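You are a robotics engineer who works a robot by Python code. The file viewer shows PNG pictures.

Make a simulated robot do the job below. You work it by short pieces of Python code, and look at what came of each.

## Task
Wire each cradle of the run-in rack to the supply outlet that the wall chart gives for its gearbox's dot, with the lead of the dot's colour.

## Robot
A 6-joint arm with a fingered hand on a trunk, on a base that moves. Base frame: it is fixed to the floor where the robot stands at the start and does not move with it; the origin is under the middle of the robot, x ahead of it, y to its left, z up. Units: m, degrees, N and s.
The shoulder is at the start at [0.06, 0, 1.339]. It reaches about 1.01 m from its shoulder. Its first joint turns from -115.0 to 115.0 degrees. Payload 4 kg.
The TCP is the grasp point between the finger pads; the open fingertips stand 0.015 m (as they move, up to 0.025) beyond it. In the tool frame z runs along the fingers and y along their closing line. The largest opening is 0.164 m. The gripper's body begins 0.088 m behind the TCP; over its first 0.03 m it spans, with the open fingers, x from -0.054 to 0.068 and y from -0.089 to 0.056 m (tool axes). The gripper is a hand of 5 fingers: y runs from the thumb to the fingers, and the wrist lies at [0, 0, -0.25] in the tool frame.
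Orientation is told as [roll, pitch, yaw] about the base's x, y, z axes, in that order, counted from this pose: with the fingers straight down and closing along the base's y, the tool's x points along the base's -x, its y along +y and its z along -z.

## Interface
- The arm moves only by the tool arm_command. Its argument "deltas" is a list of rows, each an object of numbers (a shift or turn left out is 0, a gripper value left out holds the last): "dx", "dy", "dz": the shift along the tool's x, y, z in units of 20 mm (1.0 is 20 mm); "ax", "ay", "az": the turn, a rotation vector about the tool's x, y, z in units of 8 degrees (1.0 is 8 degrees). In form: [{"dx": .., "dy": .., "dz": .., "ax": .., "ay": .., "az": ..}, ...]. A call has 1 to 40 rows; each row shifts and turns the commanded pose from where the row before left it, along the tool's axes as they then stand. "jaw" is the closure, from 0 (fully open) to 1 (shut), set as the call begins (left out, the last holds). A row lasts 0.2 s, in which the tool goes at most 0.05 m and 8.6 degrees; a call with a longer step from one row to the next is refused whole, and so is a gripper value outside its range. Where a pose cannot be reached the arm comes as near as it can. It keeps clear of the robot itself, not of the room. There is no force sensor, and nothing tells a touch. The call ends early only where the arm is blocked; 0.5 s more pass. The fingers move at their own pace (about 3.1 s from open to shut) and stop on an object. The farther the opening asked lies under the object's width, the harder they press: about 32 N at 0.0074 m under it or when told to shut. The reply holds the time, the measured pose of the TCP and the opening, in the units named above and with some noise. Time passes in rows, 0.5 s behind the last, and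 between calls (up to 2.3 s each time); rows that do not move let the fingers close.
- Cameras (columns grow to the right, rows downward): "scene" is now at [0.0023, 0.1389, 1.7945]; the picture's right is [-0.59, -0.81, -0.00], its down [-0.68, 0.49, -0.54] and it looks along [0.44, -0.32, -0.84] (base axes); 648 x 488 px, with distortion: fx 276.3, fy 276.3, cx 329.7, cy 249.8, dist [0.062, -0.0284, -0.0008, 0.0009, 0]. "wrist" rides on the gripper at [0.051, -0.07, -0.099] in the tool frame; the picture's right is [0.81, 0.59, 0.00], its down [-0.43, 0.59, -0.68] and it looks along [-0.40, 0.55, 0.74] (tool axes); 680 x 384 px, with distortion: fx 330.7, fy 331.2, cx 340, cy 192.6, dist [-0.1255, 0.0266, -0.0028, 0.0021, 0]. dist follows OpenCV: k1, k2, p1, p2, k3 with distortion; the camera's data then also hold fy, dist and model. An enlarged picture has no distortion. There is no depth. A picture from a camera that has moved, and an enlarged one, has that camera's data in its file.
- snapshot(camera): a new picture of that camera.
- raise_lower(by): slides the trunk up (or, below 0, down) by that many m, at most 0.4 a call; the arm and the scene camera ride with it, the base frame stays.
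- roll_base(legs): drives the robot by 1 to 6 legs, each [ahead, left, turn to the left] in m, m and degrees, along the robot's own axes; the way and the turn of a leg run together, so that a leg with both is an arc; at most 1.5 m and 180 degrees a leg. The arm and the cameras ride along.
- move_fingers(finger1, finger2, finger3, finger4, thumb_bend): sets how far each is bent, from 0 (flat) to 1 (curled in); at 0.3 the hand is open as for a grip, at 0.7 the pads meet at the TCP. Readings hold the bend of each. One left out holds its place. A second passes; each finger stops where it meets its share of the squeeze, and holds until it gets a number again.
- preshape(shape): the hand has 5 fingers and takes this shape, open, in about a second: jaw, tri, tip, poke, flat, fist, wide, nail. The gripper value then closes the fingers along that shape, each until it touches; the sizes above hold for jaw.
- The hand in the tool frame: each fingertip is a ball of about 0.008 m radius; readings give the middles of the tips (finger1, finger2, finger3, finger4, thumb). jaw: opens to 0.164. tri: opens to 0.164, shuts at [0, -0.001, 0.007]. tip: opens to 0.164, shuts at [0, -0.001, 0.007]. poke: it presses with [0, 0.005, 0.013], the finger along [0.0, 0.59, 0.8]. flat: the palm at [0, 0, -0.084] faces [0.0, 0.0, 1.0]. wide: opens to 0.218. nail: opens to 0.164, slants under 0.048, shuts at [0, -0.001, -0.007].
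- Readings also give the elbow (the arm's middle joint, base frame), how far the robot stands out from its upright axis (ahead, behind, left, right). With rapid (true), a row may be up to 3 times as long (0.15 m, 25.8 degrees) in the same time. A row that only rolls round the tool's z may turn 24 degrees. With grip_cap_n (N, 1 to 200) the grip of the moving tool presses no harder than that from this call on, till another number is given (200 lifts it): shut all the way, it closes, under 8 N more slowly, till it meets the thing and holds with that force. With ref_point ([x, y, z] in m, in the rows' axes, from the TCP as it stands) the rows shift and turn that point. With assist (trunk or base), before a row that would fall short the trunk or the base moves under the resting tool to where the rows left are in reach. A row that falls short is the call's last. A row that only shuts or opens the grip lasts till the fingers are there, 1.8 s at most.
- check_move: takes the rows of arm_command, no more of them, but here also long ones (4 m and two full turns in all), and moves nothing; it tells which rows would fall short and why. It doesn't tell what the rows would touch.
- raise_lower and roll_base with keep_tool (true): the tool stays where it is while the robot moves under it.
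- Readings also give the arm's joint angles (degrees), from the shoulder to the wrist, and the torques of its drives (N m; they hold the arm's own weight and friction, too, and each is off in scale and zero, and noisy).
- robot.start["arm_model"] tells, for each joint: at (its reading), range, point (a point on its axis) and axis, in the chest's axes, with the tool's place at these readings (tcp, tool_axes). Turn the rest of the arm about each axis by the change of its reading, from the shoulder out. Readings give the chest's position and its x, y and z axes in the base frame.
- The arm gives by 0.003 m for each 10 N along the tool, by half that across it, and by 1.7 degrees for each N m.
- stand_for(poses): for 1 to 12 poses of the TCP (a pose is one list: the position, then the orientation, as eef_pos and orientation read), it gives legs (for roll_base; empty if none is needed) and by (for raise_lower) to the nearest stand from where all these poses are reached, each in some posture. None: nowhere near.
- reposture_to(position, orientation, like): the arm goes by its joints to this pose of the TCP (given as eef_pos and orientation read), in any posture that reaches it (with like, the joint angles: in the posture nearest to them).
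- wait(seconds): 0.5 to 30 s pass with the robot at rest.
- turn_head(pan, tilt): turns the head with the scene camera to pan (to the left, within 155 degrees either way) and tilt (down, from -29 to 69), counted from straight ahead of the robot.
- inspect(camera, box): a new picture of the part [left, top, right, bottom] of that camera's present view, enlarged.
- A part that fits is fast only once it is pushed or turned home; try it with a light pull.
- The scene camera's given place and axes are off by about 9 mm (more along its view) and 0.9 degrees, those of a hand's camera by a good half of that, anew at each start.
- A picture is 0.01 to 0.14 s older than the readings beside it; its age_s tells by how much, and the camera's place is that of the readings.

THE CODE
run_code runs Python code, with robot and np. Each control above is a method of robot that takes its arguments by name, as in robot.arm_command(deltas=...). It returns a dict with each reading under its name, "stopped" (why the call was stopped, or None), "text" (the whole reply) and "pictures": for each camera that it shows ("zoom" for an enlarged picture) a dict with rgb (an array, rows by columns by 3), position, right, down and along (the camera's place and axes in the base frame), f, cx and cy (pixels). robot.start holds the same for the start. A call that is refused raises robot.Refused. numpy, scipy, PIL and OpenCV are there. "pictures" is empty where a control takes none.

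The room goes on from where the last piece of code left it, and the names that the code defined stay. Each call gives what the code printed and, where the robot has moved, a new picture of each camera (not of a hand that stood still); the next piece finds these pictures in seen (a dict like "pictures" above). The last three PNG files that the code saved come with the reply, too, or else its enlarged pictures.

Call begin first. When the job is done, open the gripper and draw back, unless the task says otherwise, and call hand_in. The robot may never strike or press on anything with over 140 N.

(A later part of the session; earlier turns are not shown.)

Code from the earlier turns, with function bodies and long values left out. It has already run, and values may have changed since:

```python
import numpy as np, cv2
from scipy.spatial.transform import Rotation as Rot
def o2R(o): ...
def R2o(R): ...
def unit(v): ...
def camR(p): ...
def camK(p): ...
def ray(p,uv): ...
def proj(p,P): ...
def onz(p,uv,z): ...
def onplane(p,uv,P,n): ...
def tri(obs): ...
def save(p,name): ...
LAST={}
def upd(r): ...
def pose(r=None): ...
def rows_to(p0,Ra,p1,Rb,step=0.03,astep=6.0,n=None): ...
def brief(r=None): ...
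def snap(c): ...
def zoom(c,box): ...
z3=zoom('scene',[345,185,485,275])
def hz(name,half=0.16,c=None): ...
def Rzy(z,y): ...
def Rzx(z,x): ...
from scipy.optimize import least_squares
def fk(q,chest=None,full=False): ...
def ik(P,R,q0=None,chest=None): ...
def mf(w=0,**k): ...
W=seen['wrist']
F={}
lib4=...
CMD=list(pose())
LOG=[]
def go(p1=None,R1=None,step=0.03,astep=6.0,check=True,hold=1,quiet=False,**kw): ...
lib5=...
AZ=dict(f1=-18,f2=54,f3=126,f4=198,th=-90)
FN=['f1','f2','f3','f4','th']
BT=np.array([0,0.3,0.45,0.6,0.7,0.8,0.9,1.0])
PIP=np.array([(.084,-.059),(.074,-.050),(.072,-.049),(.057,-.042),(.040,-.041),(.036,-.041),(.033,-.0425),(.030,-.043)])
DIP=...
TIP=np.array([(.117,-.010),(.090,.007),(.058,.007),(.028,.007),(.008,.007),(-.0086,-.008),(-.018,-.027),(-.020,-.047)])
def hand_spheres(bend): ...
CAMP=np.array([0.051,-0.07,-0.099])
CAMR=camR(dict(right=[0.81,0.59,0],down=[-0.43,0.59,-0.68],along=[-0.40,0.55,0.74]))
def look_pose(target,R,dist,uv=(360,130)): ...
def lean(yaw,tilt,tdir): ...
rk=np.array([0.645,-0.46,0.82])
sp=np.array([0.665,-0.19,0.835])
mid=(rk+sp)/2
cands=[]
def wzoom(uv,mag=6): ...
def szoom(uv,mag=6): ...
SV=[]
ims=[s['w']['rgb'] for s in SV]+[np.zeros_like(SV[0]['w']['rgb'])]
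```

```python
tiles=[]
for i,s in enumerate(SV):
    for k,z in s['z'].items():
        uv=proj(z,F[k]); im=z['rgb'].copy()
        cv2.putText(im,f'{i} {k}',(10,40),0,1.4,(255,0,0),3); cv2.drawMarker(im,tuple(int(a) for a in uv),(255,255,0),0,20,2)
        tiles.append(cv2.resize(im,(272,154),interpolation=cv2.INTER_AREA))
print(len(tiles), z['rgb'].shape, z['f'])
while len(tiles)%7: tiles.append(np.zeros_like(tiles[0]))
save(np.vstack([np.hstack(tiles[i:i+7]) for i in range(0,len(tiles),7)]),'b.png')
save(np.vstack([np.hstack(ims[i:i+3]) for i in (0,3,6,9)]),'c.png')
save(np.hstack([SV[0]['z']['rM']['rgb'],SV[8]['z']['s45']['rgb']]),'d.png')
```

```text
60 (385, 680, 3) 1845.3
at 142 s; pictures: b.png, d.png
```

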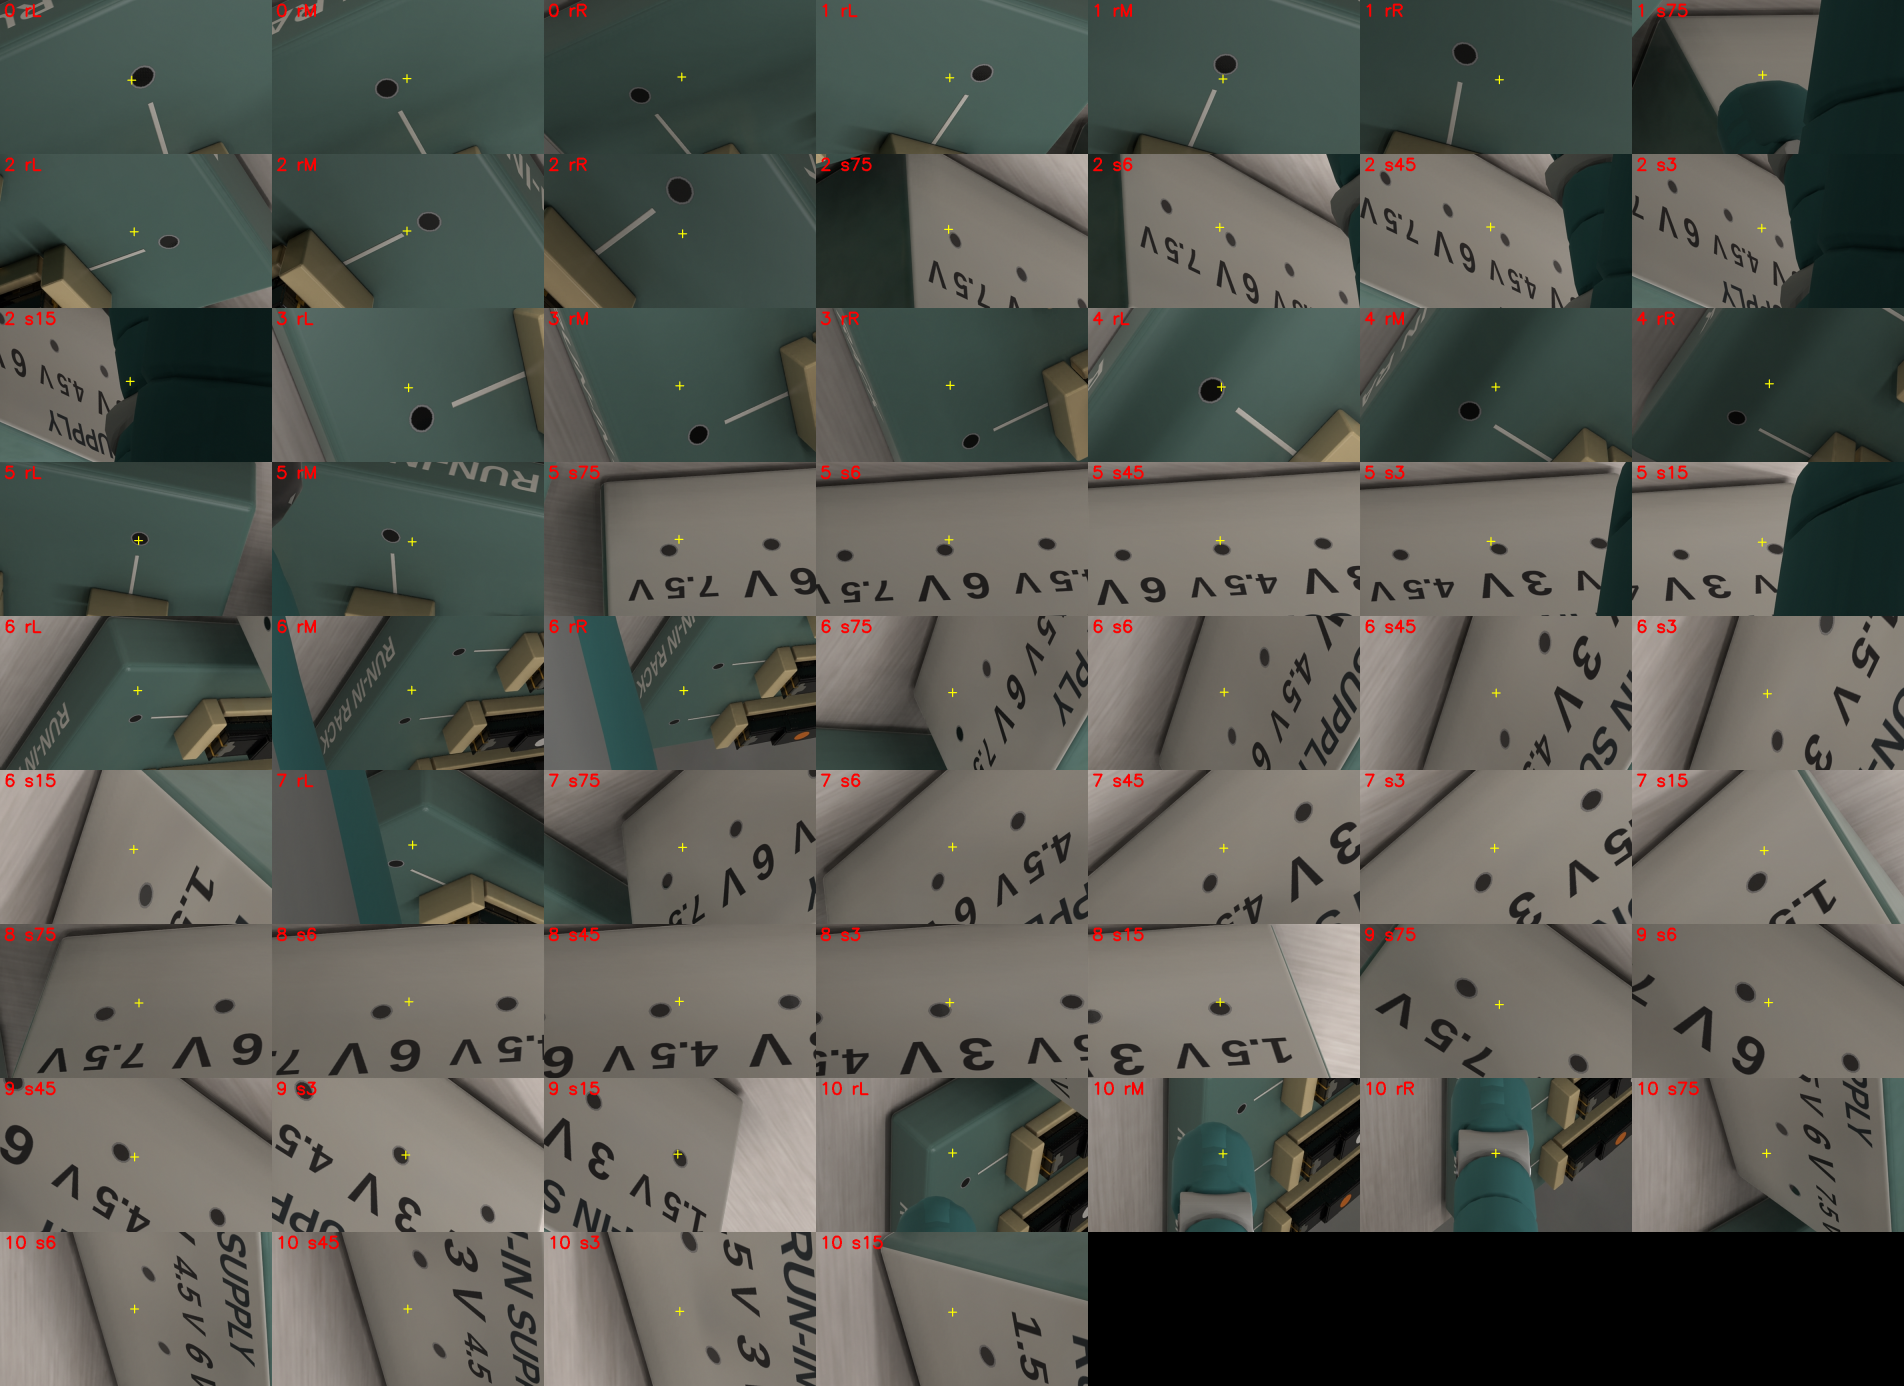

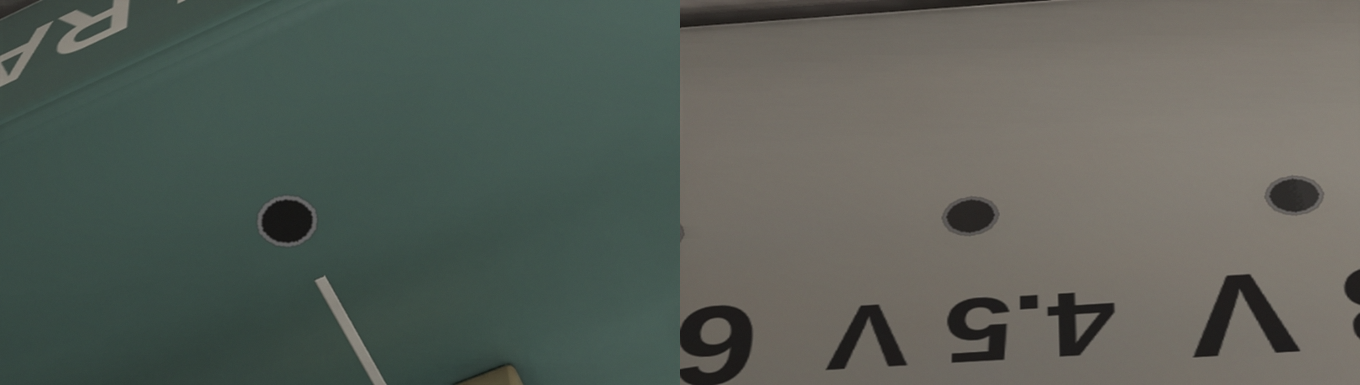

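```python
lib6=r'''
def blob(z,seed,rad=60):
    g=cv2.GaussianBlur(z['rgb'].astype(np.float32).mean(2),(0,0),1.0)
    u,v=int(round(seed[0])),int(round(seed[1]))
    x0,y0=max(0,u-rad),max(0,v-rad); sub=g[y0:v+rad,x0:u+rad]
    c=g[v-1:v+2,u-1:u+2].mean(); bg=np.percentile(sub,60)
    m=(sub<c+0.35*(bg-c)).astype(np.uint8)
    n,lab=cv2.connectedComponents(m); l=lab[v-y0,u-x0]
    if l==0: return None
    cs,_=cv2.findContours((lab==l).astype(np.uint8),cv2.RETR_EXTERNAL,cv2.CHAIN_APPROX_NONE)
    if len(cs[0])<6: return None
    (cx,cy),(a,b),ang=cv2.fitEllipse(cs[0])
    return np.array([cx+x0,cy+y0]),(a+1,b+1)
'''
open('lib6.py','w').write(lib6); exec(lib6)
seeds={(0,'rL'):(143,77),(0,'rM'):(387,88),(0,'rR'):(640,95),(1,'rL'):(982,73),(1,'rM'):(1225,64),(1,'rR'):(1465,53),
(2,'rL'):(169,242),(2,'rM'):(429,221),(2,'rR'):(680,190),(2,'s75'):(955,240),(2,'s6'):(1231,239),(2,'s45'):(1505,240),(2,'s3'):(1779,241),
(3,'rL'):(422,418),(3,'rM'):(698,434),(3,'rR'):(971,441),(4,'rL'):(1211,390),(4,'rM'):(1469,411),(4,'rR'):(1737,417),
(5,'rL'):(139,538),(5,'rM'):(391,535),(5,'s75'):(669,550),(5,'s6'):(945,550),(5,'s45'):(1222,549),(5,'s3'):(1499,549),
(6,'rL'):(135,719),(6,'rM'):(405,721),(6,'rR'):(674,722),(6,'s75'):(960,734),(6,'s6'):(1232,736),(6,'s45'):(1505,739),(6,'s3'):(1777,741),(6,'s15'):(146,895),
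(7,'rL'):(396,863),(7,'s75'):(667,881),(7,'s6'):(938,882),(7,'s45'):(1210,883),(7,'s3'):(1483,882),(7,'s15'):(1757,882),
(8,'s75'):(105,1014),(8,'s6'):(382,1012),(8,'s45'):(660,1010),(8,'s3'):(940,1010),(8,'s15'):(1220,1008),
(9,'s75'):(1466,988),(9,'s6'):(1745,992),(9,'s45'):(121,1152),(9,'s3'):(401,1155),(9,'s15'):(680,1158),
(10,'rL'):(965,1183),(10,'rM'):(1242,1108),(10,'s75'):(1795,1190),(10,'s6'):(164,1348),(10,'s45'):(439,1350),(10,'s3'):(713,1355),(10,'s15'):(987,1356)}
seeds.pop((10,'rM'))
OBS=[]
for (i,k),(u,v) in seeds.items():
    z=SV[i]['z'][k]; s=((u%272)*2.5+.75,(v%154)*2.5+.75); b=blob(z,s)
    if b is None or np.linalg.norm(b[0]-s)>5: print('bad',i,k,b,s); continue
    OBS.append((i,k,np.array([(b[0][0]-z['cx'])/z['f'],(b[0][1]-z['cy'])/z['f']]),max(b[1])/z['f']))
# nominal mount from readings
M=[(pose(s['r'])[1].T@camR(s['w']),pose(s['r'])[1].T@(s['w']['position']-pose(s['r'])[0])) for s in SV]
print(np.array([m[1] for m in M])); CR0=Rot.from_matrix([m[0] for m in M]).mean().as_matrix(); CP0=np.mean([m[1] for m in M],0); print(CR0,CP0)
keys=['rL','rM','rR','s75','s6','s45','s3','s15']
def solve(base,sp=0.0006,sa=0.1):
    def f(x,ret=False):
        cp=CP0+x[:3]; cr=CR0@Rot.from_rotvec(x[3:6]).as_matrix(); X=x[6:30].reshape(8,3); D=x[30:].reshape(-1,6); res=[]
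        for i,k,xy,_ in OBS:
            p,R=base[i]; p=p+D[i,:3]; R=Rot.from_rotvec(D[i,3:]).as_matrix()@R
            c=(R@cr).T@(X[keys.index(k)]-p-R@cp); res+=list((c[:2]/c[2]-xy)/0.0005)
        if ret: return np.array(res),cp,cr,X,D
        return np.r_[res,(D[:,:3]/sp).ravel(),(D[:,3:]/np.radians(sa)).ravel(),x[:3]/0.005,x[3:6]/np.radians(0.6)]
    x0=np.r_[np.zeros(6),np.array([F[k] for k in keys]).ravel(),np.zeros(6*len(SV))]
    s=least_squares(f,x0,x_scale=0.001); res,cp,cr,X,D=f(s.x,True)
    cov=np.linalg.inv(s.jac.T@s.jac)
    print('cost',s.cost,'res',res.std(),'mount',s.x[:3]*1000,np.degrees(s.x[3:6]),'sd',np.sqrt(np.diag(cov))[:3]*1000,np.degrees(np.sqrt(np.diag(cov))[3:6]));print(X);print('D',(D[:,:3]*1000).std(0),np.degrees(D[:,3:]).std(0))
    return cp,cr,X,D
A=solve([(s['p'],s['R']) for s in SV])
B=solve([pose(s['r']) for s in SV])
C=solve([fk(s['r']['joint angles'],(np.array(s['r']['chest position']),np.array(s['r']['chest axes']).T)) for s in SV])
```

```text
[[ 0.0501 -0.0681 -0.0997]
 [ 0.0498 -0.0704 -0.1002]
 [ 0.0497 -0.0703 -0.0997]
 [ 0.0501 -0.0678 -0.0977]
 [ 0.0507 -0.0679 -0.0985]
 [ 0.0512 -0.0697 -0.0982]
 [ 0.0503 -0.0695 -0.0994]
 [ 0.0486 -0.0684 -0.0967]
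 [ 0.0492 -0.0691 -0.0984]
 [ 0.0496 -0.0714 -0.0986]
 [ 0.0499 -0.0679 -0.0983]]
[[ 0.8089 -0.4324 -0.3985]
 [ 0.588   0.5948  0.5481]
 [-0.     -0.6777  0.7354]] [ 0.0499 -0.0691 -0.0987]
cost 16.186913206607358 res 0.2391743397384074 mount [-5.8536 -1.3932  1.7147] [-0.3452  0.1227 -0.3498] sd [0.5335 0.4621 1.4844] [0.0925 0.109  0.1213]
[[ 0.6423 -0.3967  0.8383]
 [ 0.6302 -0.4707  0.8387]
 [ 0.6181 -0.5447  0.8391]
 [ 0.6742 -0.2985  0.8527]
 [ 0.6664 -0.2542  0.8525]
 [ 0.6585 -0.2099  0.8525]
 [ 0.6507 -0.1656  0.8525]
 [ 0.6429 -0.1213  0.8524]]
D [0.2294 0.4938 0.4397] [0.0598 0.0192 0.0636]
cost 14.992895280295421 res 0.21698425716385794 mount [-5.8694 -1.3734 -0.4337] [-0.2845  0.1183 -0.3575] sd [0.5339 0.4629 1.4791] [0.0925 0.1091 0.1213]
[[ 0.6432 -0.3958  0.8411]
 [ 0.6309 -0.4697  0.8414]
 [ 0.6185 -0.5435  0.8416]
 [ 0.6753 -0.298   0.8556]
 [ 0.6676 -0.2536  0.8555]
 [ 0.6599 -0.2093  0.8554]
 [ 0.6522 -0.1649  0.8554]
 [ 0.6445 -0.1204  0.8553]]
D [0.537  0.3866 0.3598] [0.0406 0.0401 0.0402]
cost 11.985727564413114 res 0.1860789535311085 mount [-6.4422 -0.3055  2.5827] [-0.2805  0.1416 -0.6015] sd [0.532  0.4614 1.4791] [0.0926 0.1092 0.1219]
[[ 0.6441 -0.3951  0.8407]
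 [ 0.6322 -0.4687  0.841 ]
 [ 0.6203 -0.5423  0.8413]
 [ 0.6757 -0.2975  0.8549]
 [ 0.668  -0.2535  0.8546]
 [ 0.6601 -0.2094  0.8545]
 [ 0.6523 -0.1654  0.8544]
 [ 0.6446 -0.1213  0.8542]]
D [0.4388 0.3362 0.3236] [0.0175 0.0442 0.0416]
at 142 s; pictures: none, as the robot has not moved
```

```python
def best_pose(p=None,R=None,r=None):
    r=r or LAST; p=CMD[0] if p is None else p; R=CMD[1] if R is None else R
    pm,Rm=pose(r)
    return 0.5*(p+OFF+pm),Rot.from_matrix([R,Rm]).mean().as_matrix()
CMD[0]=CMD[0]+np.array([0.001,0.0007,0.0007]); OFF=np.zeros(3)
for s in SV: s['p']=s['p']+np.array([0.001,0.0007,0.0007])
MP,MR,X,D=solve([best_pose(s['p'],s['R'],s['r']) for s in SV],0.0005,0.07)
for k,x in zip(keys,X): F[k]=x
print('hole dia',[round(o[3]*(camR(SV[o[0]]['w'])[:,2]@(F[o[1]]-SV[o[0]]['w']['position']))*1000,1) for o in OBS[:6]])
def fix(z,pr=None):
    p,R=pr or best_pose(); z=dict(z); C=R@MR
    z.update(position=p+R@MP,right=C[:,0],down=C[:,1],along=C[:,2],tool=(p,R)); return z
def wsnap(): return fix(snap('wrist'))
def wz(P,mag=4):
    w=wsnap(); return fix(wzoom(proj(w,P),mag))
wl=np.array([0.572,0.075,0.80])
PV=[]
for yaw,tilt,tdir,dist in [(-100,15,0,.27),(-50,10,180,.22),(-10,15,-90,.22),(-140,10,90,.22)]:
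    R=lean(yaw,tilt,tdir); p=look_pose(wl,R,dist)
    S,N=hand_spheres([.3]*5); Wp=S[:,:3]@R.T+p
    print(yaw,tilt,p,'minz',(Wp[:,2]-S[:,3]).min().round(3),'maxx',Wp[:,0].max().round(3),ik(p,R), 'along',(R@CAMR)[:,2])
```

```text
cost 14.369406754508839 res 0.22547366796497587 mount [-5.872  -1.4129  0.6535] [-0.3229  0.1261 -0.3538] sd [0.4431 0.3874 1.2474] [0.0755 0.0905 0.1017]
[[ 0.6433 -0.3959  0.8401]
 [ 0.6311 -0.4699  0.8404]
 [ 0.6188 -0.5437  0.8407]
 [ 0.6752 -0.2979  0.8545]
 [ 0.6675 -0.2536  0.8544]
 [ 0.6597 -0.2092  0.8543]
 [ 0.6519 -0.1649  0.8543]
 [ 0.6442 -0.1205  0.8543]]
D [0.3565 0.3506 0.3409] [0.0294 0.0216 0.0289]
hole dia [np.float64(7.0), np.float64(6.4), np.float64(6.5), np.float64(6.7), np.float64(6.4), np.float64(6.8)]
-100 15 [0.4893 0.1048 0.9115] minz 0.874 maxx 0.569 (array([-42.7,  40.9,   0. ,  88.6, -15.6,  40.3,  63.8]), 0.0) along [ 0.6453 -0.4889 -0.587 ]
-50 10 [0.5582 0.0598 0.8907] minz 0.86 maxx 0.645 (array([ -26.8,   59.9,    0. ,   57.6, -164. ,  -70.2,  161.2]), 10.63) along [ 0.5397  0.0468 -0.8405]
-10 15 [0.5593 0.0681 0.8918] minz 0.856 maxx 0.639 (array([ -27.8,   55. ,    0. ,   66.5, -164. ,  -60.2,  120.5]), 27.78) along [ 0.4889  0.2653 -0.831 ]
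-140 10 [0.5568 0.0888 0.8907] minz 0.86 maxx 0.644 (array([-31.1,  53. ,   0. ,  69.4,  10.9,  52.8,  74.9]), 0.0) along [ 0.0468 -0.5397 -0.8405]
at 142 s; pictures: none, as the robot has not moved
```

```python
for yaw,tilt,tdir,dist in [(-100,15,0,.27),(-140,10,90,.23),(-50,5,180,.23),(-10,15,-90,.23)]:
    R=lean(yaw,tilt,tdir); p=look_pose(wl,R,dist)
    go(p,R,hold=4)
    PV.append(wz(wl,5))
save(np.vstack([np.hstack([PV[0]['rgb'],PV[1]['rgb']]),np.hstack([PV[2]['rgb'],PV[3]['rgb']])]),'a.png')
print([z['rgb'].shape for z in PV])
```

```text
t 145.0 err mm [ 2.4 -0.5  1.7] deg [-0.03 -0.32 -0.15] q [-42.6, 40.8, 0.0, 88.5, -16.0, 40.3, 64.0] chest [-0.0743, -0.2995, 1.1398]
t 147.5 err mm [ 1.8  0.3 -0.3] deg [-0.24 -0.32 -0.21] q [-31.5, 52.2, 0.0, 69.2, 10.2, 53.3, 76.0] chest [-0.0738, -0.2997, 1.1398]
t 151.6 err mm [ 2.2 -1.  -0.2] deg [-0.22 -0.23 -0.29] q [-31.6, 54.8, 0.0, 64.1, 2.6, 65.1, -9.3] chest [-0.0727, -0.2993, 1.1393]
t 154.1 err mm [ 1.3  0.9 -0.8] deg [-0.01 -0.53 -0.13] q [-37.1, 61.5, 0.0, 52.5, -12.5, 75.1, -38.6] chest [-0.0728, -0.299, 1.1393]
[(385, 680, 3), (385, 680, 3), (385, 680, 3), (385, 680, 3)]
at 154 s; pictures: scene, wrist, a.png
```

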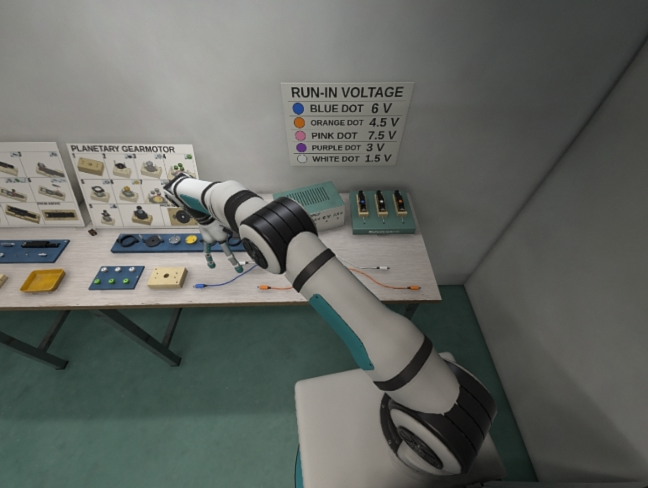

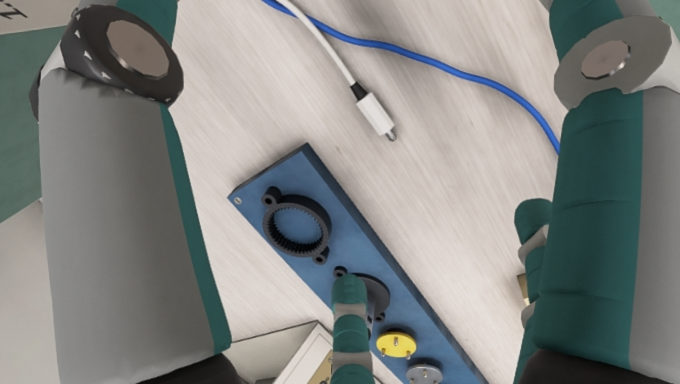

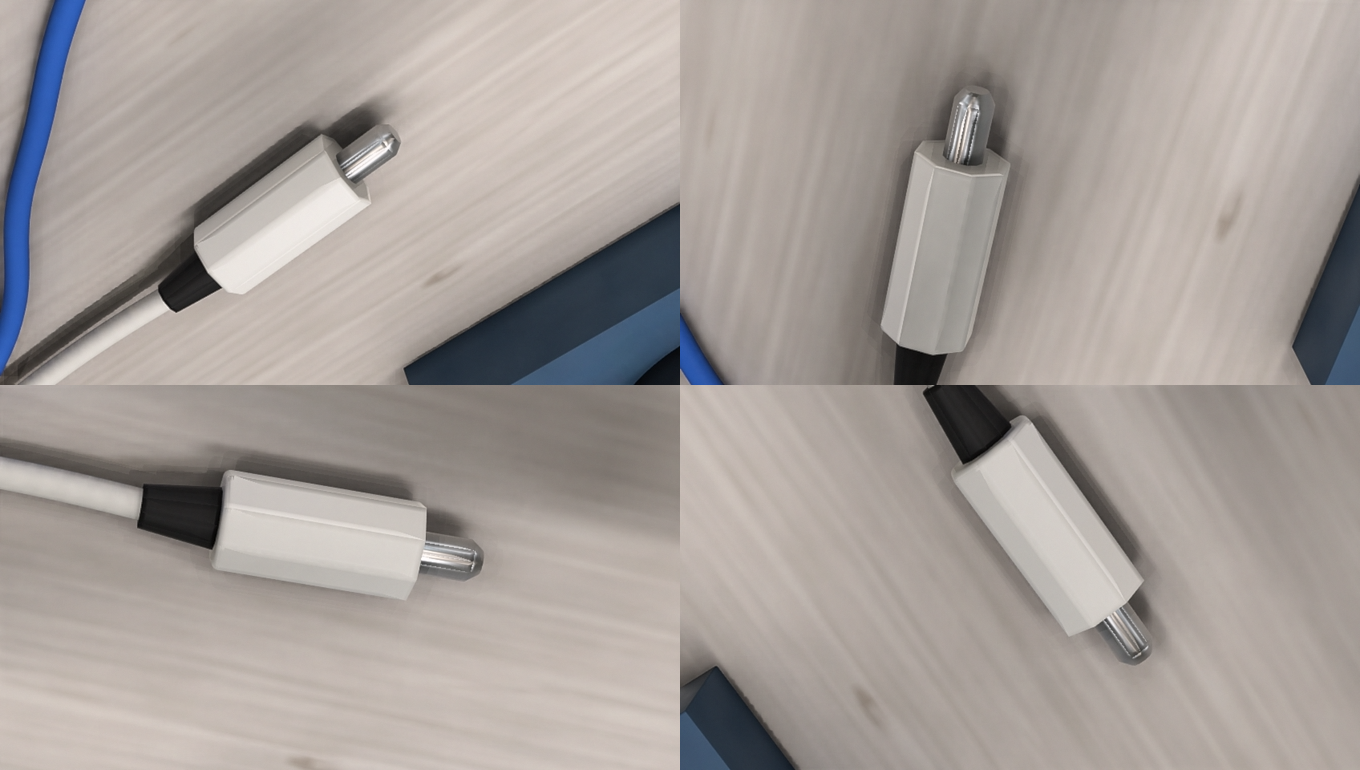

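```python
tip,e=tri([(PV[0],(395,132)),(PV[1],(294,94)),(PV[2],(483,176)),(PV[3],(464,274))]);print('tip',tip,e)
re,e=tri([(PV[0],(168,299)),(PV[2],(140,121))]);print('relief end',re,e)
print('relief end z-plane',onz(PV[0],(168,299),tip[2]),onz(PV[2],(140,121),tip[2]))
re=onz(PV[2],(140,121),tip[2]); ax=unit(tip-re); print(ax,np.linalg.norm(tip-re))
for nm,uv in dict(bf1=(427,120),bf2=(406,213),br1=(227,86),br2=(213,185),pin1=(450,151),pin2=(443,192),c1=(100,96),c2=(94,126),r1=(222,103),r2=(213,163),r3=(144,99),r4=(137,141)).items():
    o,d=ray(PV[2],uv); n=unit(np.cross(ax,np.cross(d,ax))); X=onplane(PV[2],uv,tip,n)
    print(nm,'along',round((X-tip)@ax*1000,1),'perp',round(np.linalg.norm(np.cross(X-tip,ax))*1000,1))
print('knot',tri([(PV[0],(436,278)),(PV[1],(549,218)),(PV[3],(187,321))]))
print('top front edge', tri([(PV[1],(253,166)),(PV[0],(342,178))]))
```

```text
tip [0.5636 0.0921 0.8081] [0.0008 0.0006 0.0005 0.0003]
relief end [0.5591 0.0471 0.808 ] [0.0006 0.0006]
relief end z-plane [0.5583 0.047  0.8081] [0.5596 0.0474 0.8081]
[0.0896 0.996  0.    ] 0.04486270554941812
bf1 along -8.2 perp 5.6
bf2 along -8.8 perp 6.4
br1 along -34.5 perp 5.9
br2 along -34.4 perp 6.6
pin1 along -4.5 perp 2.2
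pin2 along -4.4 perp 3.1
c1 along -50.3 perp 2.3
c2 along -50.6 perp 1.5
r1 along -34.8 perp 3.8
r2 along -34.8 perp 3.8
r3 along -44.7 perp 2.8
r4 along -44.9 perp 2.5
knot (array([0.6012, 0.0739, 0.8006]), array([0.001 , 0.0005, 0.0006]))
top front edge (array([0.5592, 0.0831, 0.8122]), array([0., 0.]))
at 154 s; pictures: none, as the robot has not moved
```

```python
TZ=0.801
lib7=r'''
def gframe(cfg,theta):
    az={'A':18,'B':234}[cfg]; az=np.radians(az); th=np.radians(theta)
    e=np.array([np.cos(az),np.sin(az),0]); z=np.array([0,0,1.])
    a=np.sin(th)*e+np.cos(th)*z; u=np.cos(th)*e-np.sin(th)*z
    return -0.0045*e+0.007*z, np.array([a,np.cross(u,a),u]).T
def frame(a,u=(0,0,1)):
    a=unit(a);u=np.array(u,float);u=unit(u-a*(a@u)); return np.array([a,np.cross(u,a),u]).T
def tool_for(P,Fw,c,G):
    R=Fw@G.T; return np.array(P)-R@c,R
def hd(d): return np.array([np.cos(np.radians(d)),np.sin(np.radians(d)),0])
'''
open('lib7.py','w').write(lib7); exec(lib7)
for th in (45,50,55,60):
    c,G=gframe('A',th); S,N=hand_spheres([.93,.81,.665,1.0,.665]); L=(S[:,:3]-c)@G
    low=L[:,2]-S[:,3]; fw=L[:,0]+S[:,3]
    print(th,'low',[(N[i],round(low[i]*1000,1)) for i in np.argsort(low)[:14] if N[i][:2] not in('th','f3')],[(n,round(min(low[i] for i in range(len(N)) if N[i].startswith(n))*1000,1)) for n in ('f1','f2','f4','palm','wrist','cam')],'\n   fwd',[(n,round(max(fw[i] for i in range(len(N)) if N[i].startswith(n))*1000,1)) for n in ('f1','f2','f3','f4','palm','cam')])
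c,G=gframe('A',55)
p,R=tool_for(tip-ax*0.025+[0,0,0.10],frame(ax),c,G); print(p,R2o(R),ik(p,R))
go(CMD[0]+[0,0,0.04]); go(p,R)
mf(1.5,f4=1.0); mf(1.5,f1=1.0); mf(1.5,f2=1.0); mf(1,f3=0.62,th=0.62); a=snap('wrist')
mf(0,f3=0.45,th=0.45); mf(1,f2=0.5); mf(1,f1=0.5); mf(1.5,f2=1.0); mf(1.5,f1=1.0); mf(1,f3=0.62,th=0.62); b=snap('wrist')
save(np.hstack([a['rgb'],b['rgb']]),'a.png')
```

```text
45 low [('f2.3.00', np.float64(1.7))] [('f1', np.float64(12.8)), ('f2', np.float64(1.7)), ('f4', np.float64(6.8)), ('palm', np.float64(37.5)), ('wrist', np.float64(65.1)), ('cam', np.float64(83.2))] 
   fwd [('f1', np.float64(-3.1)), ('f2', np.float64(0.3)), ('f3', np.float64(7.9)), ('f4', np.float64(-12.9)), ('palm', np.float64(-31.1)), ('cam', np.float64(-36.0))]
50 low [('f2.3.00', np.float64(2.9))] [('f1', np.float64(15.9)), ('f2', np.float64(2.9)), ('f4', np.float64(11.4)), ('palm', np.float64(46.1)), ('wrist', np.float64(73.5)), ('cam', np.float64(87.7))] 
   fwd [('f1', np.float64(1.9)), ('f2', np.float64(5.1)), ('f3', np.float64(7.9)), ('f4', np.float64(-7.9)), ('palm', np.float64(-21.6)), ('cam', np.float64(-26.8))]
55 low [('f2.3.00', np.float64(4.0)), ('f2.2.75', np.float64(7.9))] [('f1', np.float64(18.7)), ('f2', np.float64(4.0)), ('f4', np.float64(15.8)), ('palm', np.float64(54.1)), ('wrist', np.float64(81.0)), ('cam', np.float64(91.5))] 
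   fwd [('f1', np.float64(7.0)), ('f2', np.float64(10.2)), ('f3', np.float64(7.9)), ('f4', np.float64(-2.9)), ('palm', np.float64(-11.7)), ('cam', np.float64(-17.1))]
60 low [('f2.3.00', np.float64(5.0)), ('f2.2.75', np.float64(8.7))] [('f1', np.float64(21.4)), ('f2', np.float64(5.0)), ('f4', np.float64(20.1)), ('palm', np.float64(61.6)), ('wrist', np.float64(87.6)), ('cam', np.float64(94.4))] 
   fwd [('f1', np.float64(12.1)), ('f2', np.float64(15.3)), ('f3', np.float64(7.9)), ('f4', np.float64(2.2)), ('palm', np.float64(-1.6)), ('cam', np.float64(-7.1))]
[0.5614 0.0669 0.9164] [ 12.2092  33.0591 -73.5057] (array([-21.6,  44.7,   0. ,  87. ,  49.6,  42.5, -27.4]), 0.0)
t 155.1 err mm [ 1.6 -0.9  0.9] deg [ 0.12 -0.35 -0.23] q [-37.0, 58.4, 0.0, 52.1, -12.3, 78.4, -39.4] chest [-0.0727, -0.299, 1.1393]
t 158.2 err mm [ 0.7 -1.1  0.4] deg [-0.35 -0.44 -0.31] q [-21.7, 44.7, 0.0, 86.9, 49.3, 41.9, -26.9] chest [-0.0737, -0.3, 1.1403]
{'f4': 1.0} -> [0.3, 0.3, 0.3, 0.94, 0.31] [[0.0855, -0.0283, 0.0074], [0.0528, 0.0731, 0.0069], [-0.0534, 0.0731, 0.0069], [0.0211, 0.0072, -0.0338], [0.0002, -0.0908, 0.0062]] 0.0916
{'f1': 1.0} -> [0.88, 0.3, 0.3, 1.0, 0.31] [[-0.0149, 0.0053, -0.0235], [0.0528, 0.0731, 0.0069], [-0.0534, 0.0731, 0.0069], [0.0201, 0.0079, -0.0504], [-0.0004, -0.0924, 0.0058]] 0.0886
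{'f2': 1.0} -> [0.91, 0.81, 0.3, 1.0, 0.31] [[-0.0151, 0.004, -0.0295], [-0.0057, -0.0052, -0.0118], [-0.0534, 0.0731, 0.0069], [0.0206, 0.0072, -0.054], [-0.0004, -0.0924, 0.0058]] 0.0894
{'f3': 0.62, 'th': 0.62} -> [0.91, 0.82, 0.62, 1.0, 0.63] [[-0.015, 0.0043, -0.0305], [-0.0072, -0.0046, -0.0138], [-0.0148, 0.0199, 0.0068], [0.0227, 0.0068, -0.0552], [0.0007, -0.0217, 0.0059]] 0.0317
{'f3': 0.45, 'th': 0.45} -> [0.91, 0.82, 0.46, 1.0, 0.43] [[-0.015, 0.0043, -0.0305], [-0.0072, -0.0046, -0.0138], [-0.0339, 0.0473, 0.0074], [0.0227, 0.0068, -0.0552], [0.0002, -0.0568, 0.0067]] 0.0579
{'f2': 0.5} -> [0.91, 0.5, 0.45, 1.0, 0.44] [[-0.0143, 0.0056, -0.0305], [0.0291, 0.0401, 0.0067], [-0.0352, 0.047, 0.0069], [0.0227, 0.0068, -0.0552], [0.0007, -0.0591, 0.0064]] 0.0612
{'f1': 0.5} -> [0.5, 0.5, 0.45, 1.0, 0.45] [[0.0458, -0.015, 0.0056], [0.0291, 0.0401, 0.0067], [-0.0352, 0.047, 0.0069], [0.0196, 0.007, -0.047], [-0.0007, -0.0595, 0.0064]] 0.049
{'f2': 1.0} -> [0.5, 0.9, 0.45, 1.0, 0.44] [[0.0458, -0.015, 0.0056], [-0.0073, -0.0132, -0.0291], [-0.0352, 0.047, 0.0069], [0.0208, 0.0067, -0.0531], [-0.0007, -0.0595, 0.0064]] 0.049
{'f1': 1.0} -> [0.8, 0.91, 0.45, 1.0, 0.4] [[-0.0025, -0.0014, -0.014], [-0.0091, -0.0128, -0.0303], [-0.0352, 0.047, 0.0069], [0.0203, 0.0076, -0.0547], [-0.0007, -0.0595, 0.0064]] 0.046
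{'f3': 0.62, 'th': 0.62} -> [0.81, 0.91, 0.62, 1.0, 0.62] [[-0.004, -0.0016, -0.0143], [-0.0091, -0.0128, -0.0303], [-0.0146, 0.0204, 0.0069], [0.0203, 0.0076, -0.0547], [0.0004, -0.022, 0.0041]] 0.0123
at 182 s; pictures: scene, wrist, a.png
```

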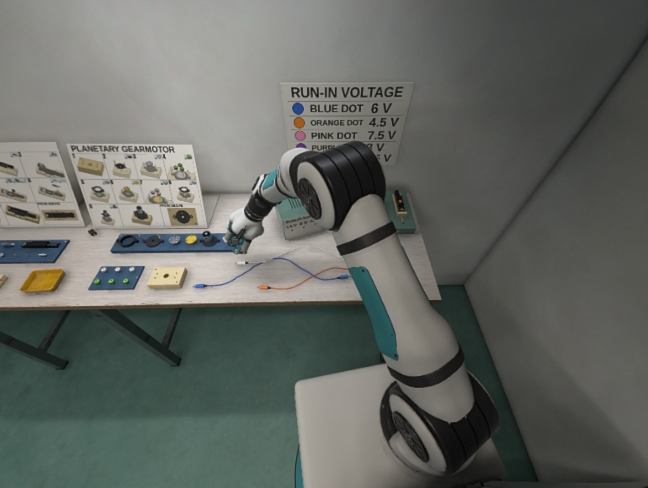

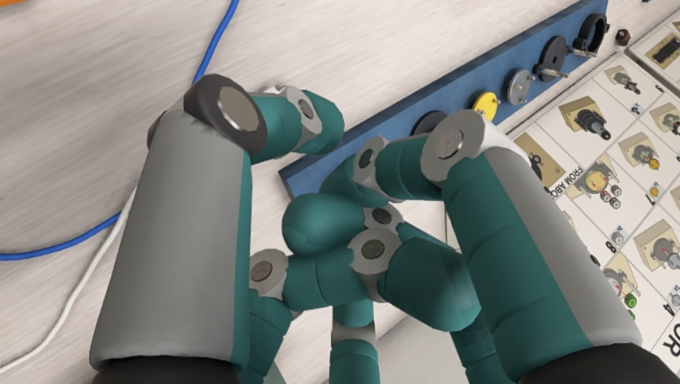

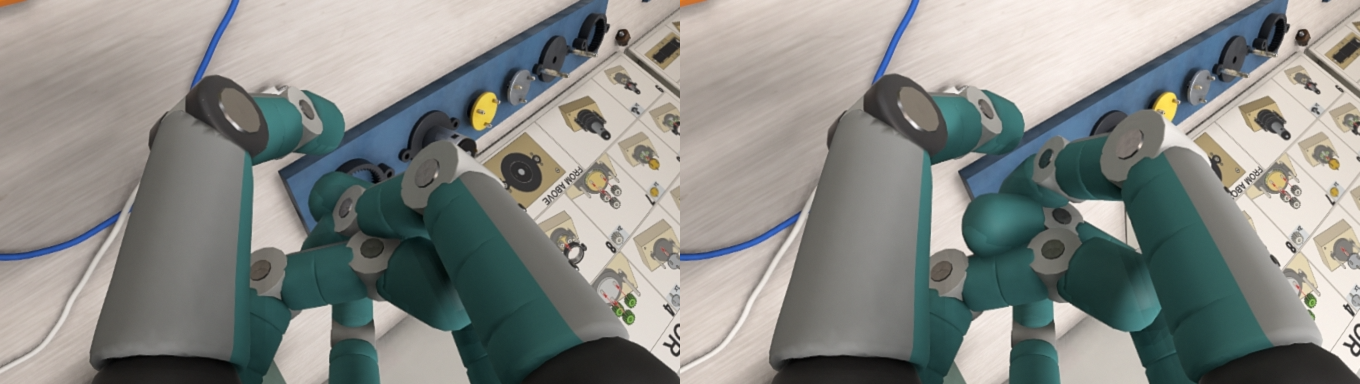

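```python
mf(0,f3=0.45,th=0.45); mf(0.5,f1=0.5); mf(1,f2=0.5); mf(1.5,f1=1.0); mf(1.5,f2=1.0); mf(1,f3=0.64,th=0.64)
def tipsW(pr=None):
    p,R=pr or best_pose(); return np.array(LAST['fingertips'])@R.T+p
def draw(z,pts,col=(255,0,0),im=None,rad=None):
    im=z['rgb'].copy() if im is None else im
    for P in np.atleast_2d(pts):
        uv=proj(z,P); 
        if not np.all(np.abs(uv)<5000): continue
        cv2.drawMarker(im,tuple(int(round(a)) for a in uv),col,0,12,1)
        if rad: cv2.circle(im,tuple(int(round(a)) for a in uv),int(rad*z['f']/((P-z['position'])@z['along'])),col,1)
    return im
grip=tip-ax*0.026; grip[2]=TZ+0.008
p,R=tool_for(grip+[0,0,0.025],frame(ax),c,G); go(p,R,hold=3)
print(tipsW()[[2,4]],grip)
z=wz(grip+[0,0,0.012],2.5); im=draw(z,tipsW()[[2,4]],rad=0.008); im=draw(z,[tip,re],(0,255,0),im)
S=snap('scene'); s=szoom(proj(S,grip))
save(np.hstack([cv2.resize(im,(862,488)),s['rgb']]),'a.png')
```

```text
{'f3': 0.45, 'th': 0.45} -> [0.81, 0.91, 0.45, 1.0, 0.44] [[-0.004, -0.0016, -0.0143], [-0.0091, -0.0128, -0.0303], [-0.0336, 0.0469, 0.0071], [0.0203, 0.0076, -0.0547], [0.0, -0.0572, 0.0059]] 0.0435
{'f1': 0.5} -> [0.5, 0.91, 0.45, 1.0, 0.44] [[0.0464, -0.0151, 0.0071], [-0.0077, -0.0138, -0.0307], [-0.0334, 0.0481, 0.007], [0.0219, 0.0071, -0.0552], [-0.0001, -0.0586, 0.0068]] 0.0492
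{'f2': 0.5} -> [0.5, 0.5, 0.45, 1.0, 0.45] [[0.0476, -0.0144, 0.0066], [0.0286, 0.039, 0.0073], [-0.0334, 0.0481, 0.007], [0.0203, 0.0068, -0.0467], [-0.0001, -0.0586, 0.0068]] 0.0493
{'f1': 1.0} -> [0.9, 0.5, 0.45, 1.0, 0.44] [[-0.014, 0.0065, -0.0292], [0.0286, 0.039, 0.0073], [-0.0334, 0.0481, 0.007], [0.0214, 0.0072, -0.0533], [-0.0001, -0.0586, 0.0068]] 0.0604
{'f2': 1.0} -> [0.91, 0.81, 0.45, 1.0, 0.42] [[-0.0157, 0.0047, -0.0306], [-0.0042, -0.0001, -0.0135], [-0.0334, 0.0481, 0.007], [0.0218, 0.007, -0.0542], [-0.0001, -0.0586, 0.0068]] 0.0604
{'f3': 0.64, 'th': 0.64} -> [0.91, 0.81, 0.64, 1.0, 0.65] [[-0.0157, 0.0047, -0.0306], [-0.0042, -0.0001, -0.0135], [-0.0131, 0.0163, 0.007], [0.0218, 0.007, -0.0542], [0.0004, -0.0179, 0.0051]] 0.0301
t 196.2 err mm [1.7 0.2 1. ] deg [ 0.06 -0.41  0.04] q [-21.6, 52.7, 0.0, 85.1, 55.5, 38.5, -35.1] chest [-0.0735, -0.2998, 1.1403]
[[0.5815 0.0622 0.8329]
 [0.545  0.0662 0.8356]] [0.5613 0.0662 0.809 ]
at 196 s; pictures: scene, wrist, a.png
```

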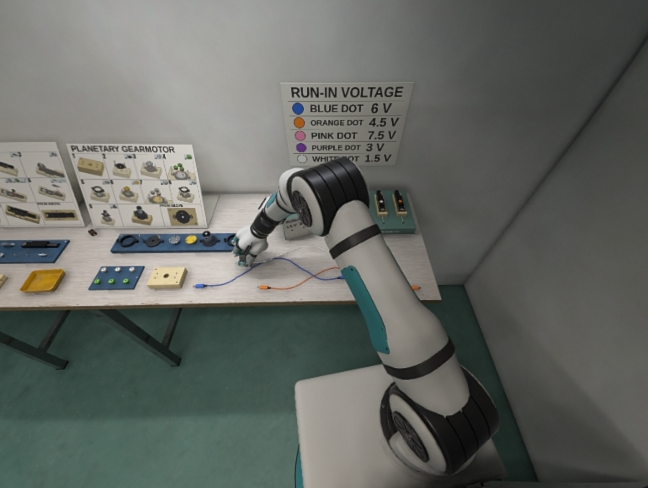

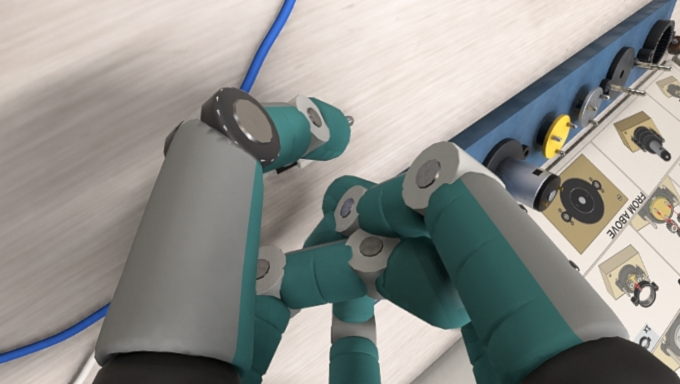

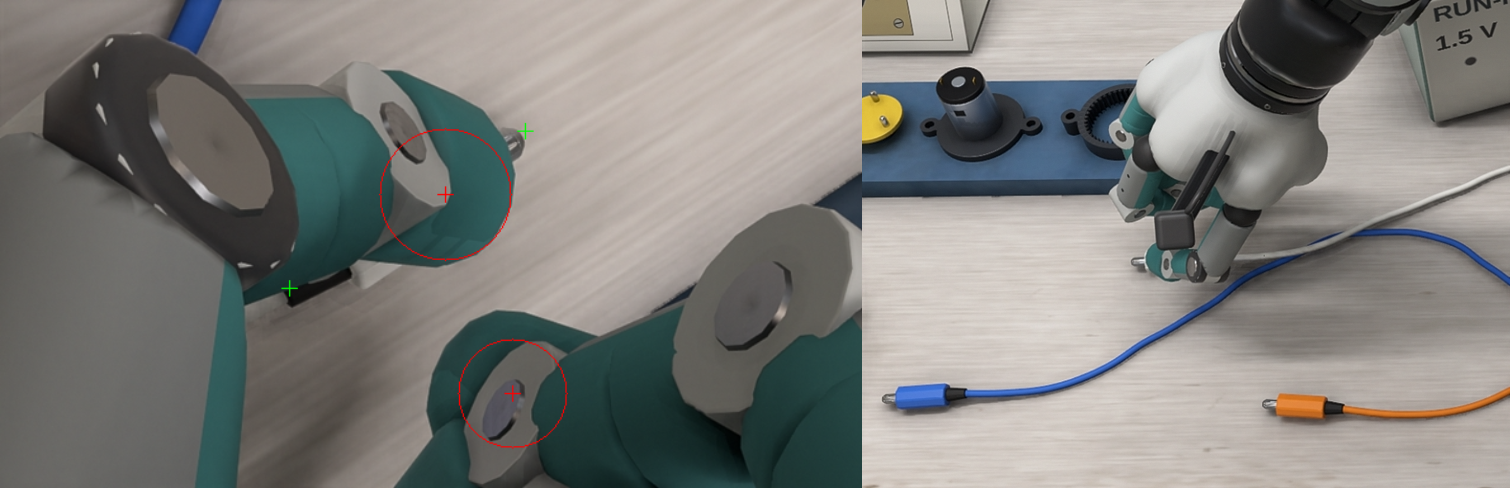

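```python
def gtips(cfg,theta,tips=None):
    T=np.array(LAST['fingertips'] if tips is None else tips); c0,G0=gframe(cfg,theta)
    i,j={'A':(4,2),'B':(2,0)}[cfg]
    l=unit(T[i]-T[j]); 
    if l@G0[:,1]<0: l=-l
    a=unit(G0[:,0]-l*(l@G0[:,0]))
    return (T[i]+T[j])/2,np.array([a,l,np.cross(a,l)]).T
c1,G1=gtips('A',55); print(c1,np.degrees(Rot.from_matrix(G.T@G1).as_rotvec()))
def goW(P,Fw,c,G,**k):
    p,R=tool_for(P,Fw,c,G); return go(p,R,**k)
def drift():
    return best_pose()[0]-CMD[0]
off=np.array([0.0008,0,0.0003])
for h in (0.012,0.005,0.003,0.002,0.001,0.0,-0.001):
    goW(grip+[0,0,h]-off,frame(ax),c1,G1,step=0.004,hold=2,quiet=True)
    print(h,((pose()[0]-CMD[0])*1000).round(1),LAST['fingertips'][2],LAST['fingertips'][4],LAST['joint torques'],tipsW()[[2,4],2])
z=wz(grip,2.5); im=draw(z,tipsW()[[2,4]],rad=0.008); im=draw(z,[tip,re],(0,255,0),im)
S=snap('scene'); s=szoom(proj(S,grip))
save(np.hstack([cv2.resize(im,(862,488)),s['rgb']]),'a.png')
```

```text
[-0.0064 -0.0008  0.006 ] [ 4.4544  0.0466 -1.1984]
0.012 [ 2.1 -0.  -0.4] [-0.0131, 0.0163, 0.007] [0.0004, -0.0179, 0.0051] [-0.8, -25.45, -0.12, -11.0, 0.49, 0.37, 0.02] [0.8205 0.8205]
0.005 [2.3 1.4 1.2] [-0.0131, 0.0163, 0.007] [0.0004, -0.0179, 0.0051] [-0.94, -25.8, -0.86, -10.52, 0.56, 0.32, 0.06] [0.8143 0.8143]
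0.003 [ 1.8 -1.2  1.8] [-0.0131, 0.0163, 0.007] [0.0004, -0.0179, 0.0051] [-0.64, -25.8, -0.11, -11.37, 0.42, 0.41, 0.02] [0.8126 0.8126]
0.002 [ 2.4 -0.5  0.8] [-0.0131, 0.0163, 0.007] [0.0004, -0.0179, 0.0051] [-1.62, -26.12, -0.65, -11.12, 0.48, 0.28, -0.09] [0.8111 0.8111]
0.001 [ 2.1 -0.4  1.5] [-0.0131, 0.0163, 0.007] [0.0004, -0.0179, 0.0051] [-1.53, -25.72, -0.18, -10.95, 0.44, 0.36, 0.0] [0.8104 0.8104]
0.0 [ 1.8 -0.4  0.7] [-0.0131, 0.0163, 0.007] [-0.0003, -0.0128, -0.0009] [-0.01, -26.01, -0.5, -10.49, 0.44, 0.32, 0.14] [0.809  0.8148]
-0.001 [ 0.6 -1.4  0.6] [-0.0131, 0.0163, 0.007] [-0.0001, -0.0122, -0.0018] [-1.26, -24.83, -0.66, -9.73, 0.38, 0.34, -0.04] [0.808  0.8148]
at 202 s; pictures: scene, wrist, a.png
```

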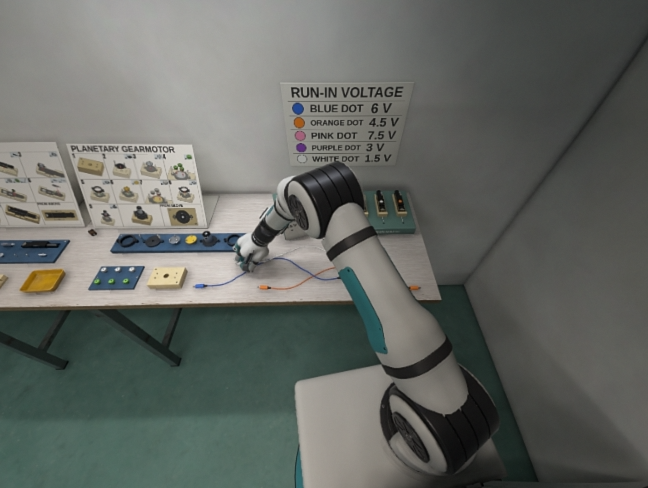

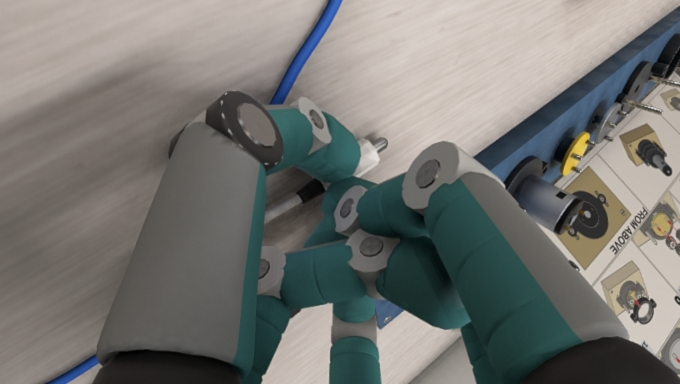

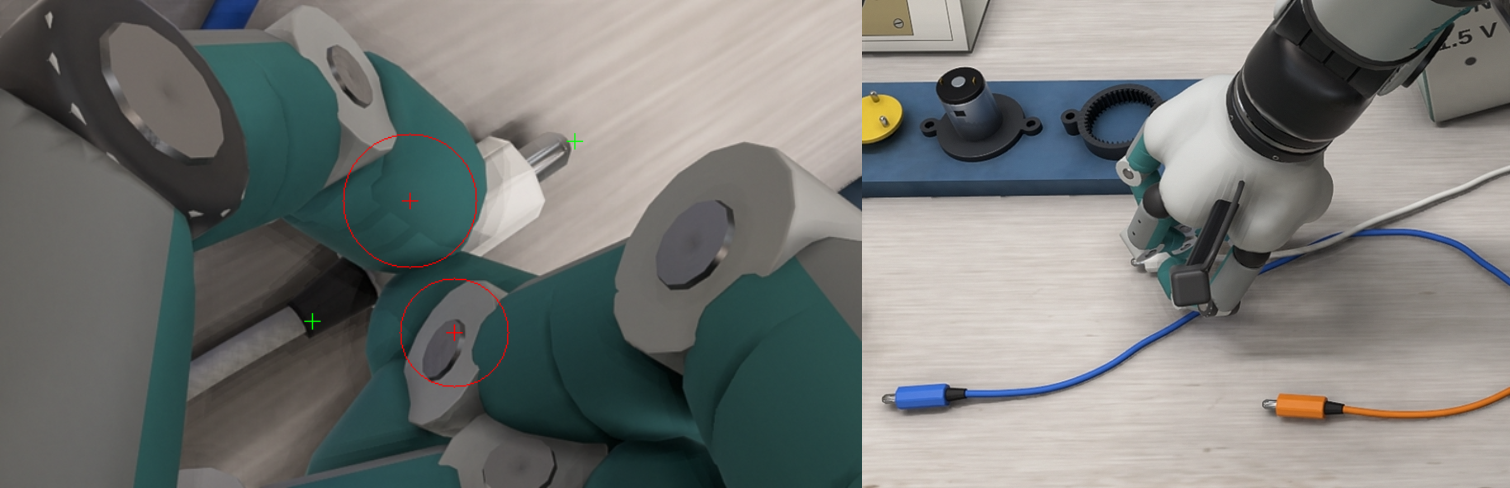

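```python
print(LAST['bend'],LAST['fingertips'])
for h in (0.001,0.002,0.005):
    goW(grip+[0,0,h]-off,frame(ax),c1,G1,step=0.004,hold=2,quiet=True)
    print(h,((pose()[0]-CMD[0])*1000).round(1),LAST['bend'],LAST['fingertips'][2],LAST['fingertips'][4],LAST['joint torques'],tipsW()[[2,4],2])
def view(P,pts=None,mag=2.5,name='a.png',idx=(2,4)):
    z=wz(P,mag); im=draw(z,tipsW()[list(idx)],rad=0.008)
    if pts is not None: im=draw(z,pts,(0,255,0),im)
    S=snap('scene'); s=szoom(proj(S,P))
    save(np.hstack([cv2.resize(im,(862,488)),s['rgb']]),name); return z,s
z,s=view(grip,[tip,re])
```

```text
[0.91, 0.81, 0.64, 1.0, 0.68] [[-0.0157, 0.0047, -0.0306], [-0.0036, -0.0006, -0.0141], [-0.0131, 0.0163, 0.007], [0.0215, 0.0072, -0.0552], [-0.0001, -0.0122, -0.0018]]
0.001 [ 1.  -0.1 -0.3] [0.91, 0.81, 0.63, 1.0, 0.65] [-0.0118, 0.0179, 0.007] [0.0, -0.0137, -0.0004] [-0.74, -24.93, -0.51, -10.98, 0.42, 0.41, 0.11] [0.8106 0.8149]
0.002 [ 1.  -0.6 -0.2] [0.91, 0.81, 0.64, 1.0, 0.65] [-0.012, 0.017, 0.0072] [-0.0003, -0.0181, 0.0041] [-0.31, -25.16, 0.54, -11.42, 0.46, 0.29, 0.06] [0.8112 0.811 ]
0.005 [ 2.  -0.5  2. ] [0.91, 0.81, 0.64, 1.0, 0.65] [-0.012, 0.017, 0.0072] [-0.0003, -0.0181, 0.0041] [-0.9, -24.78, -0.29, -10.38, 0.29, 0.52, 0.01] [0.8153 0.8151]
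at 205 s; pictures: scene, wrist, a.png
```

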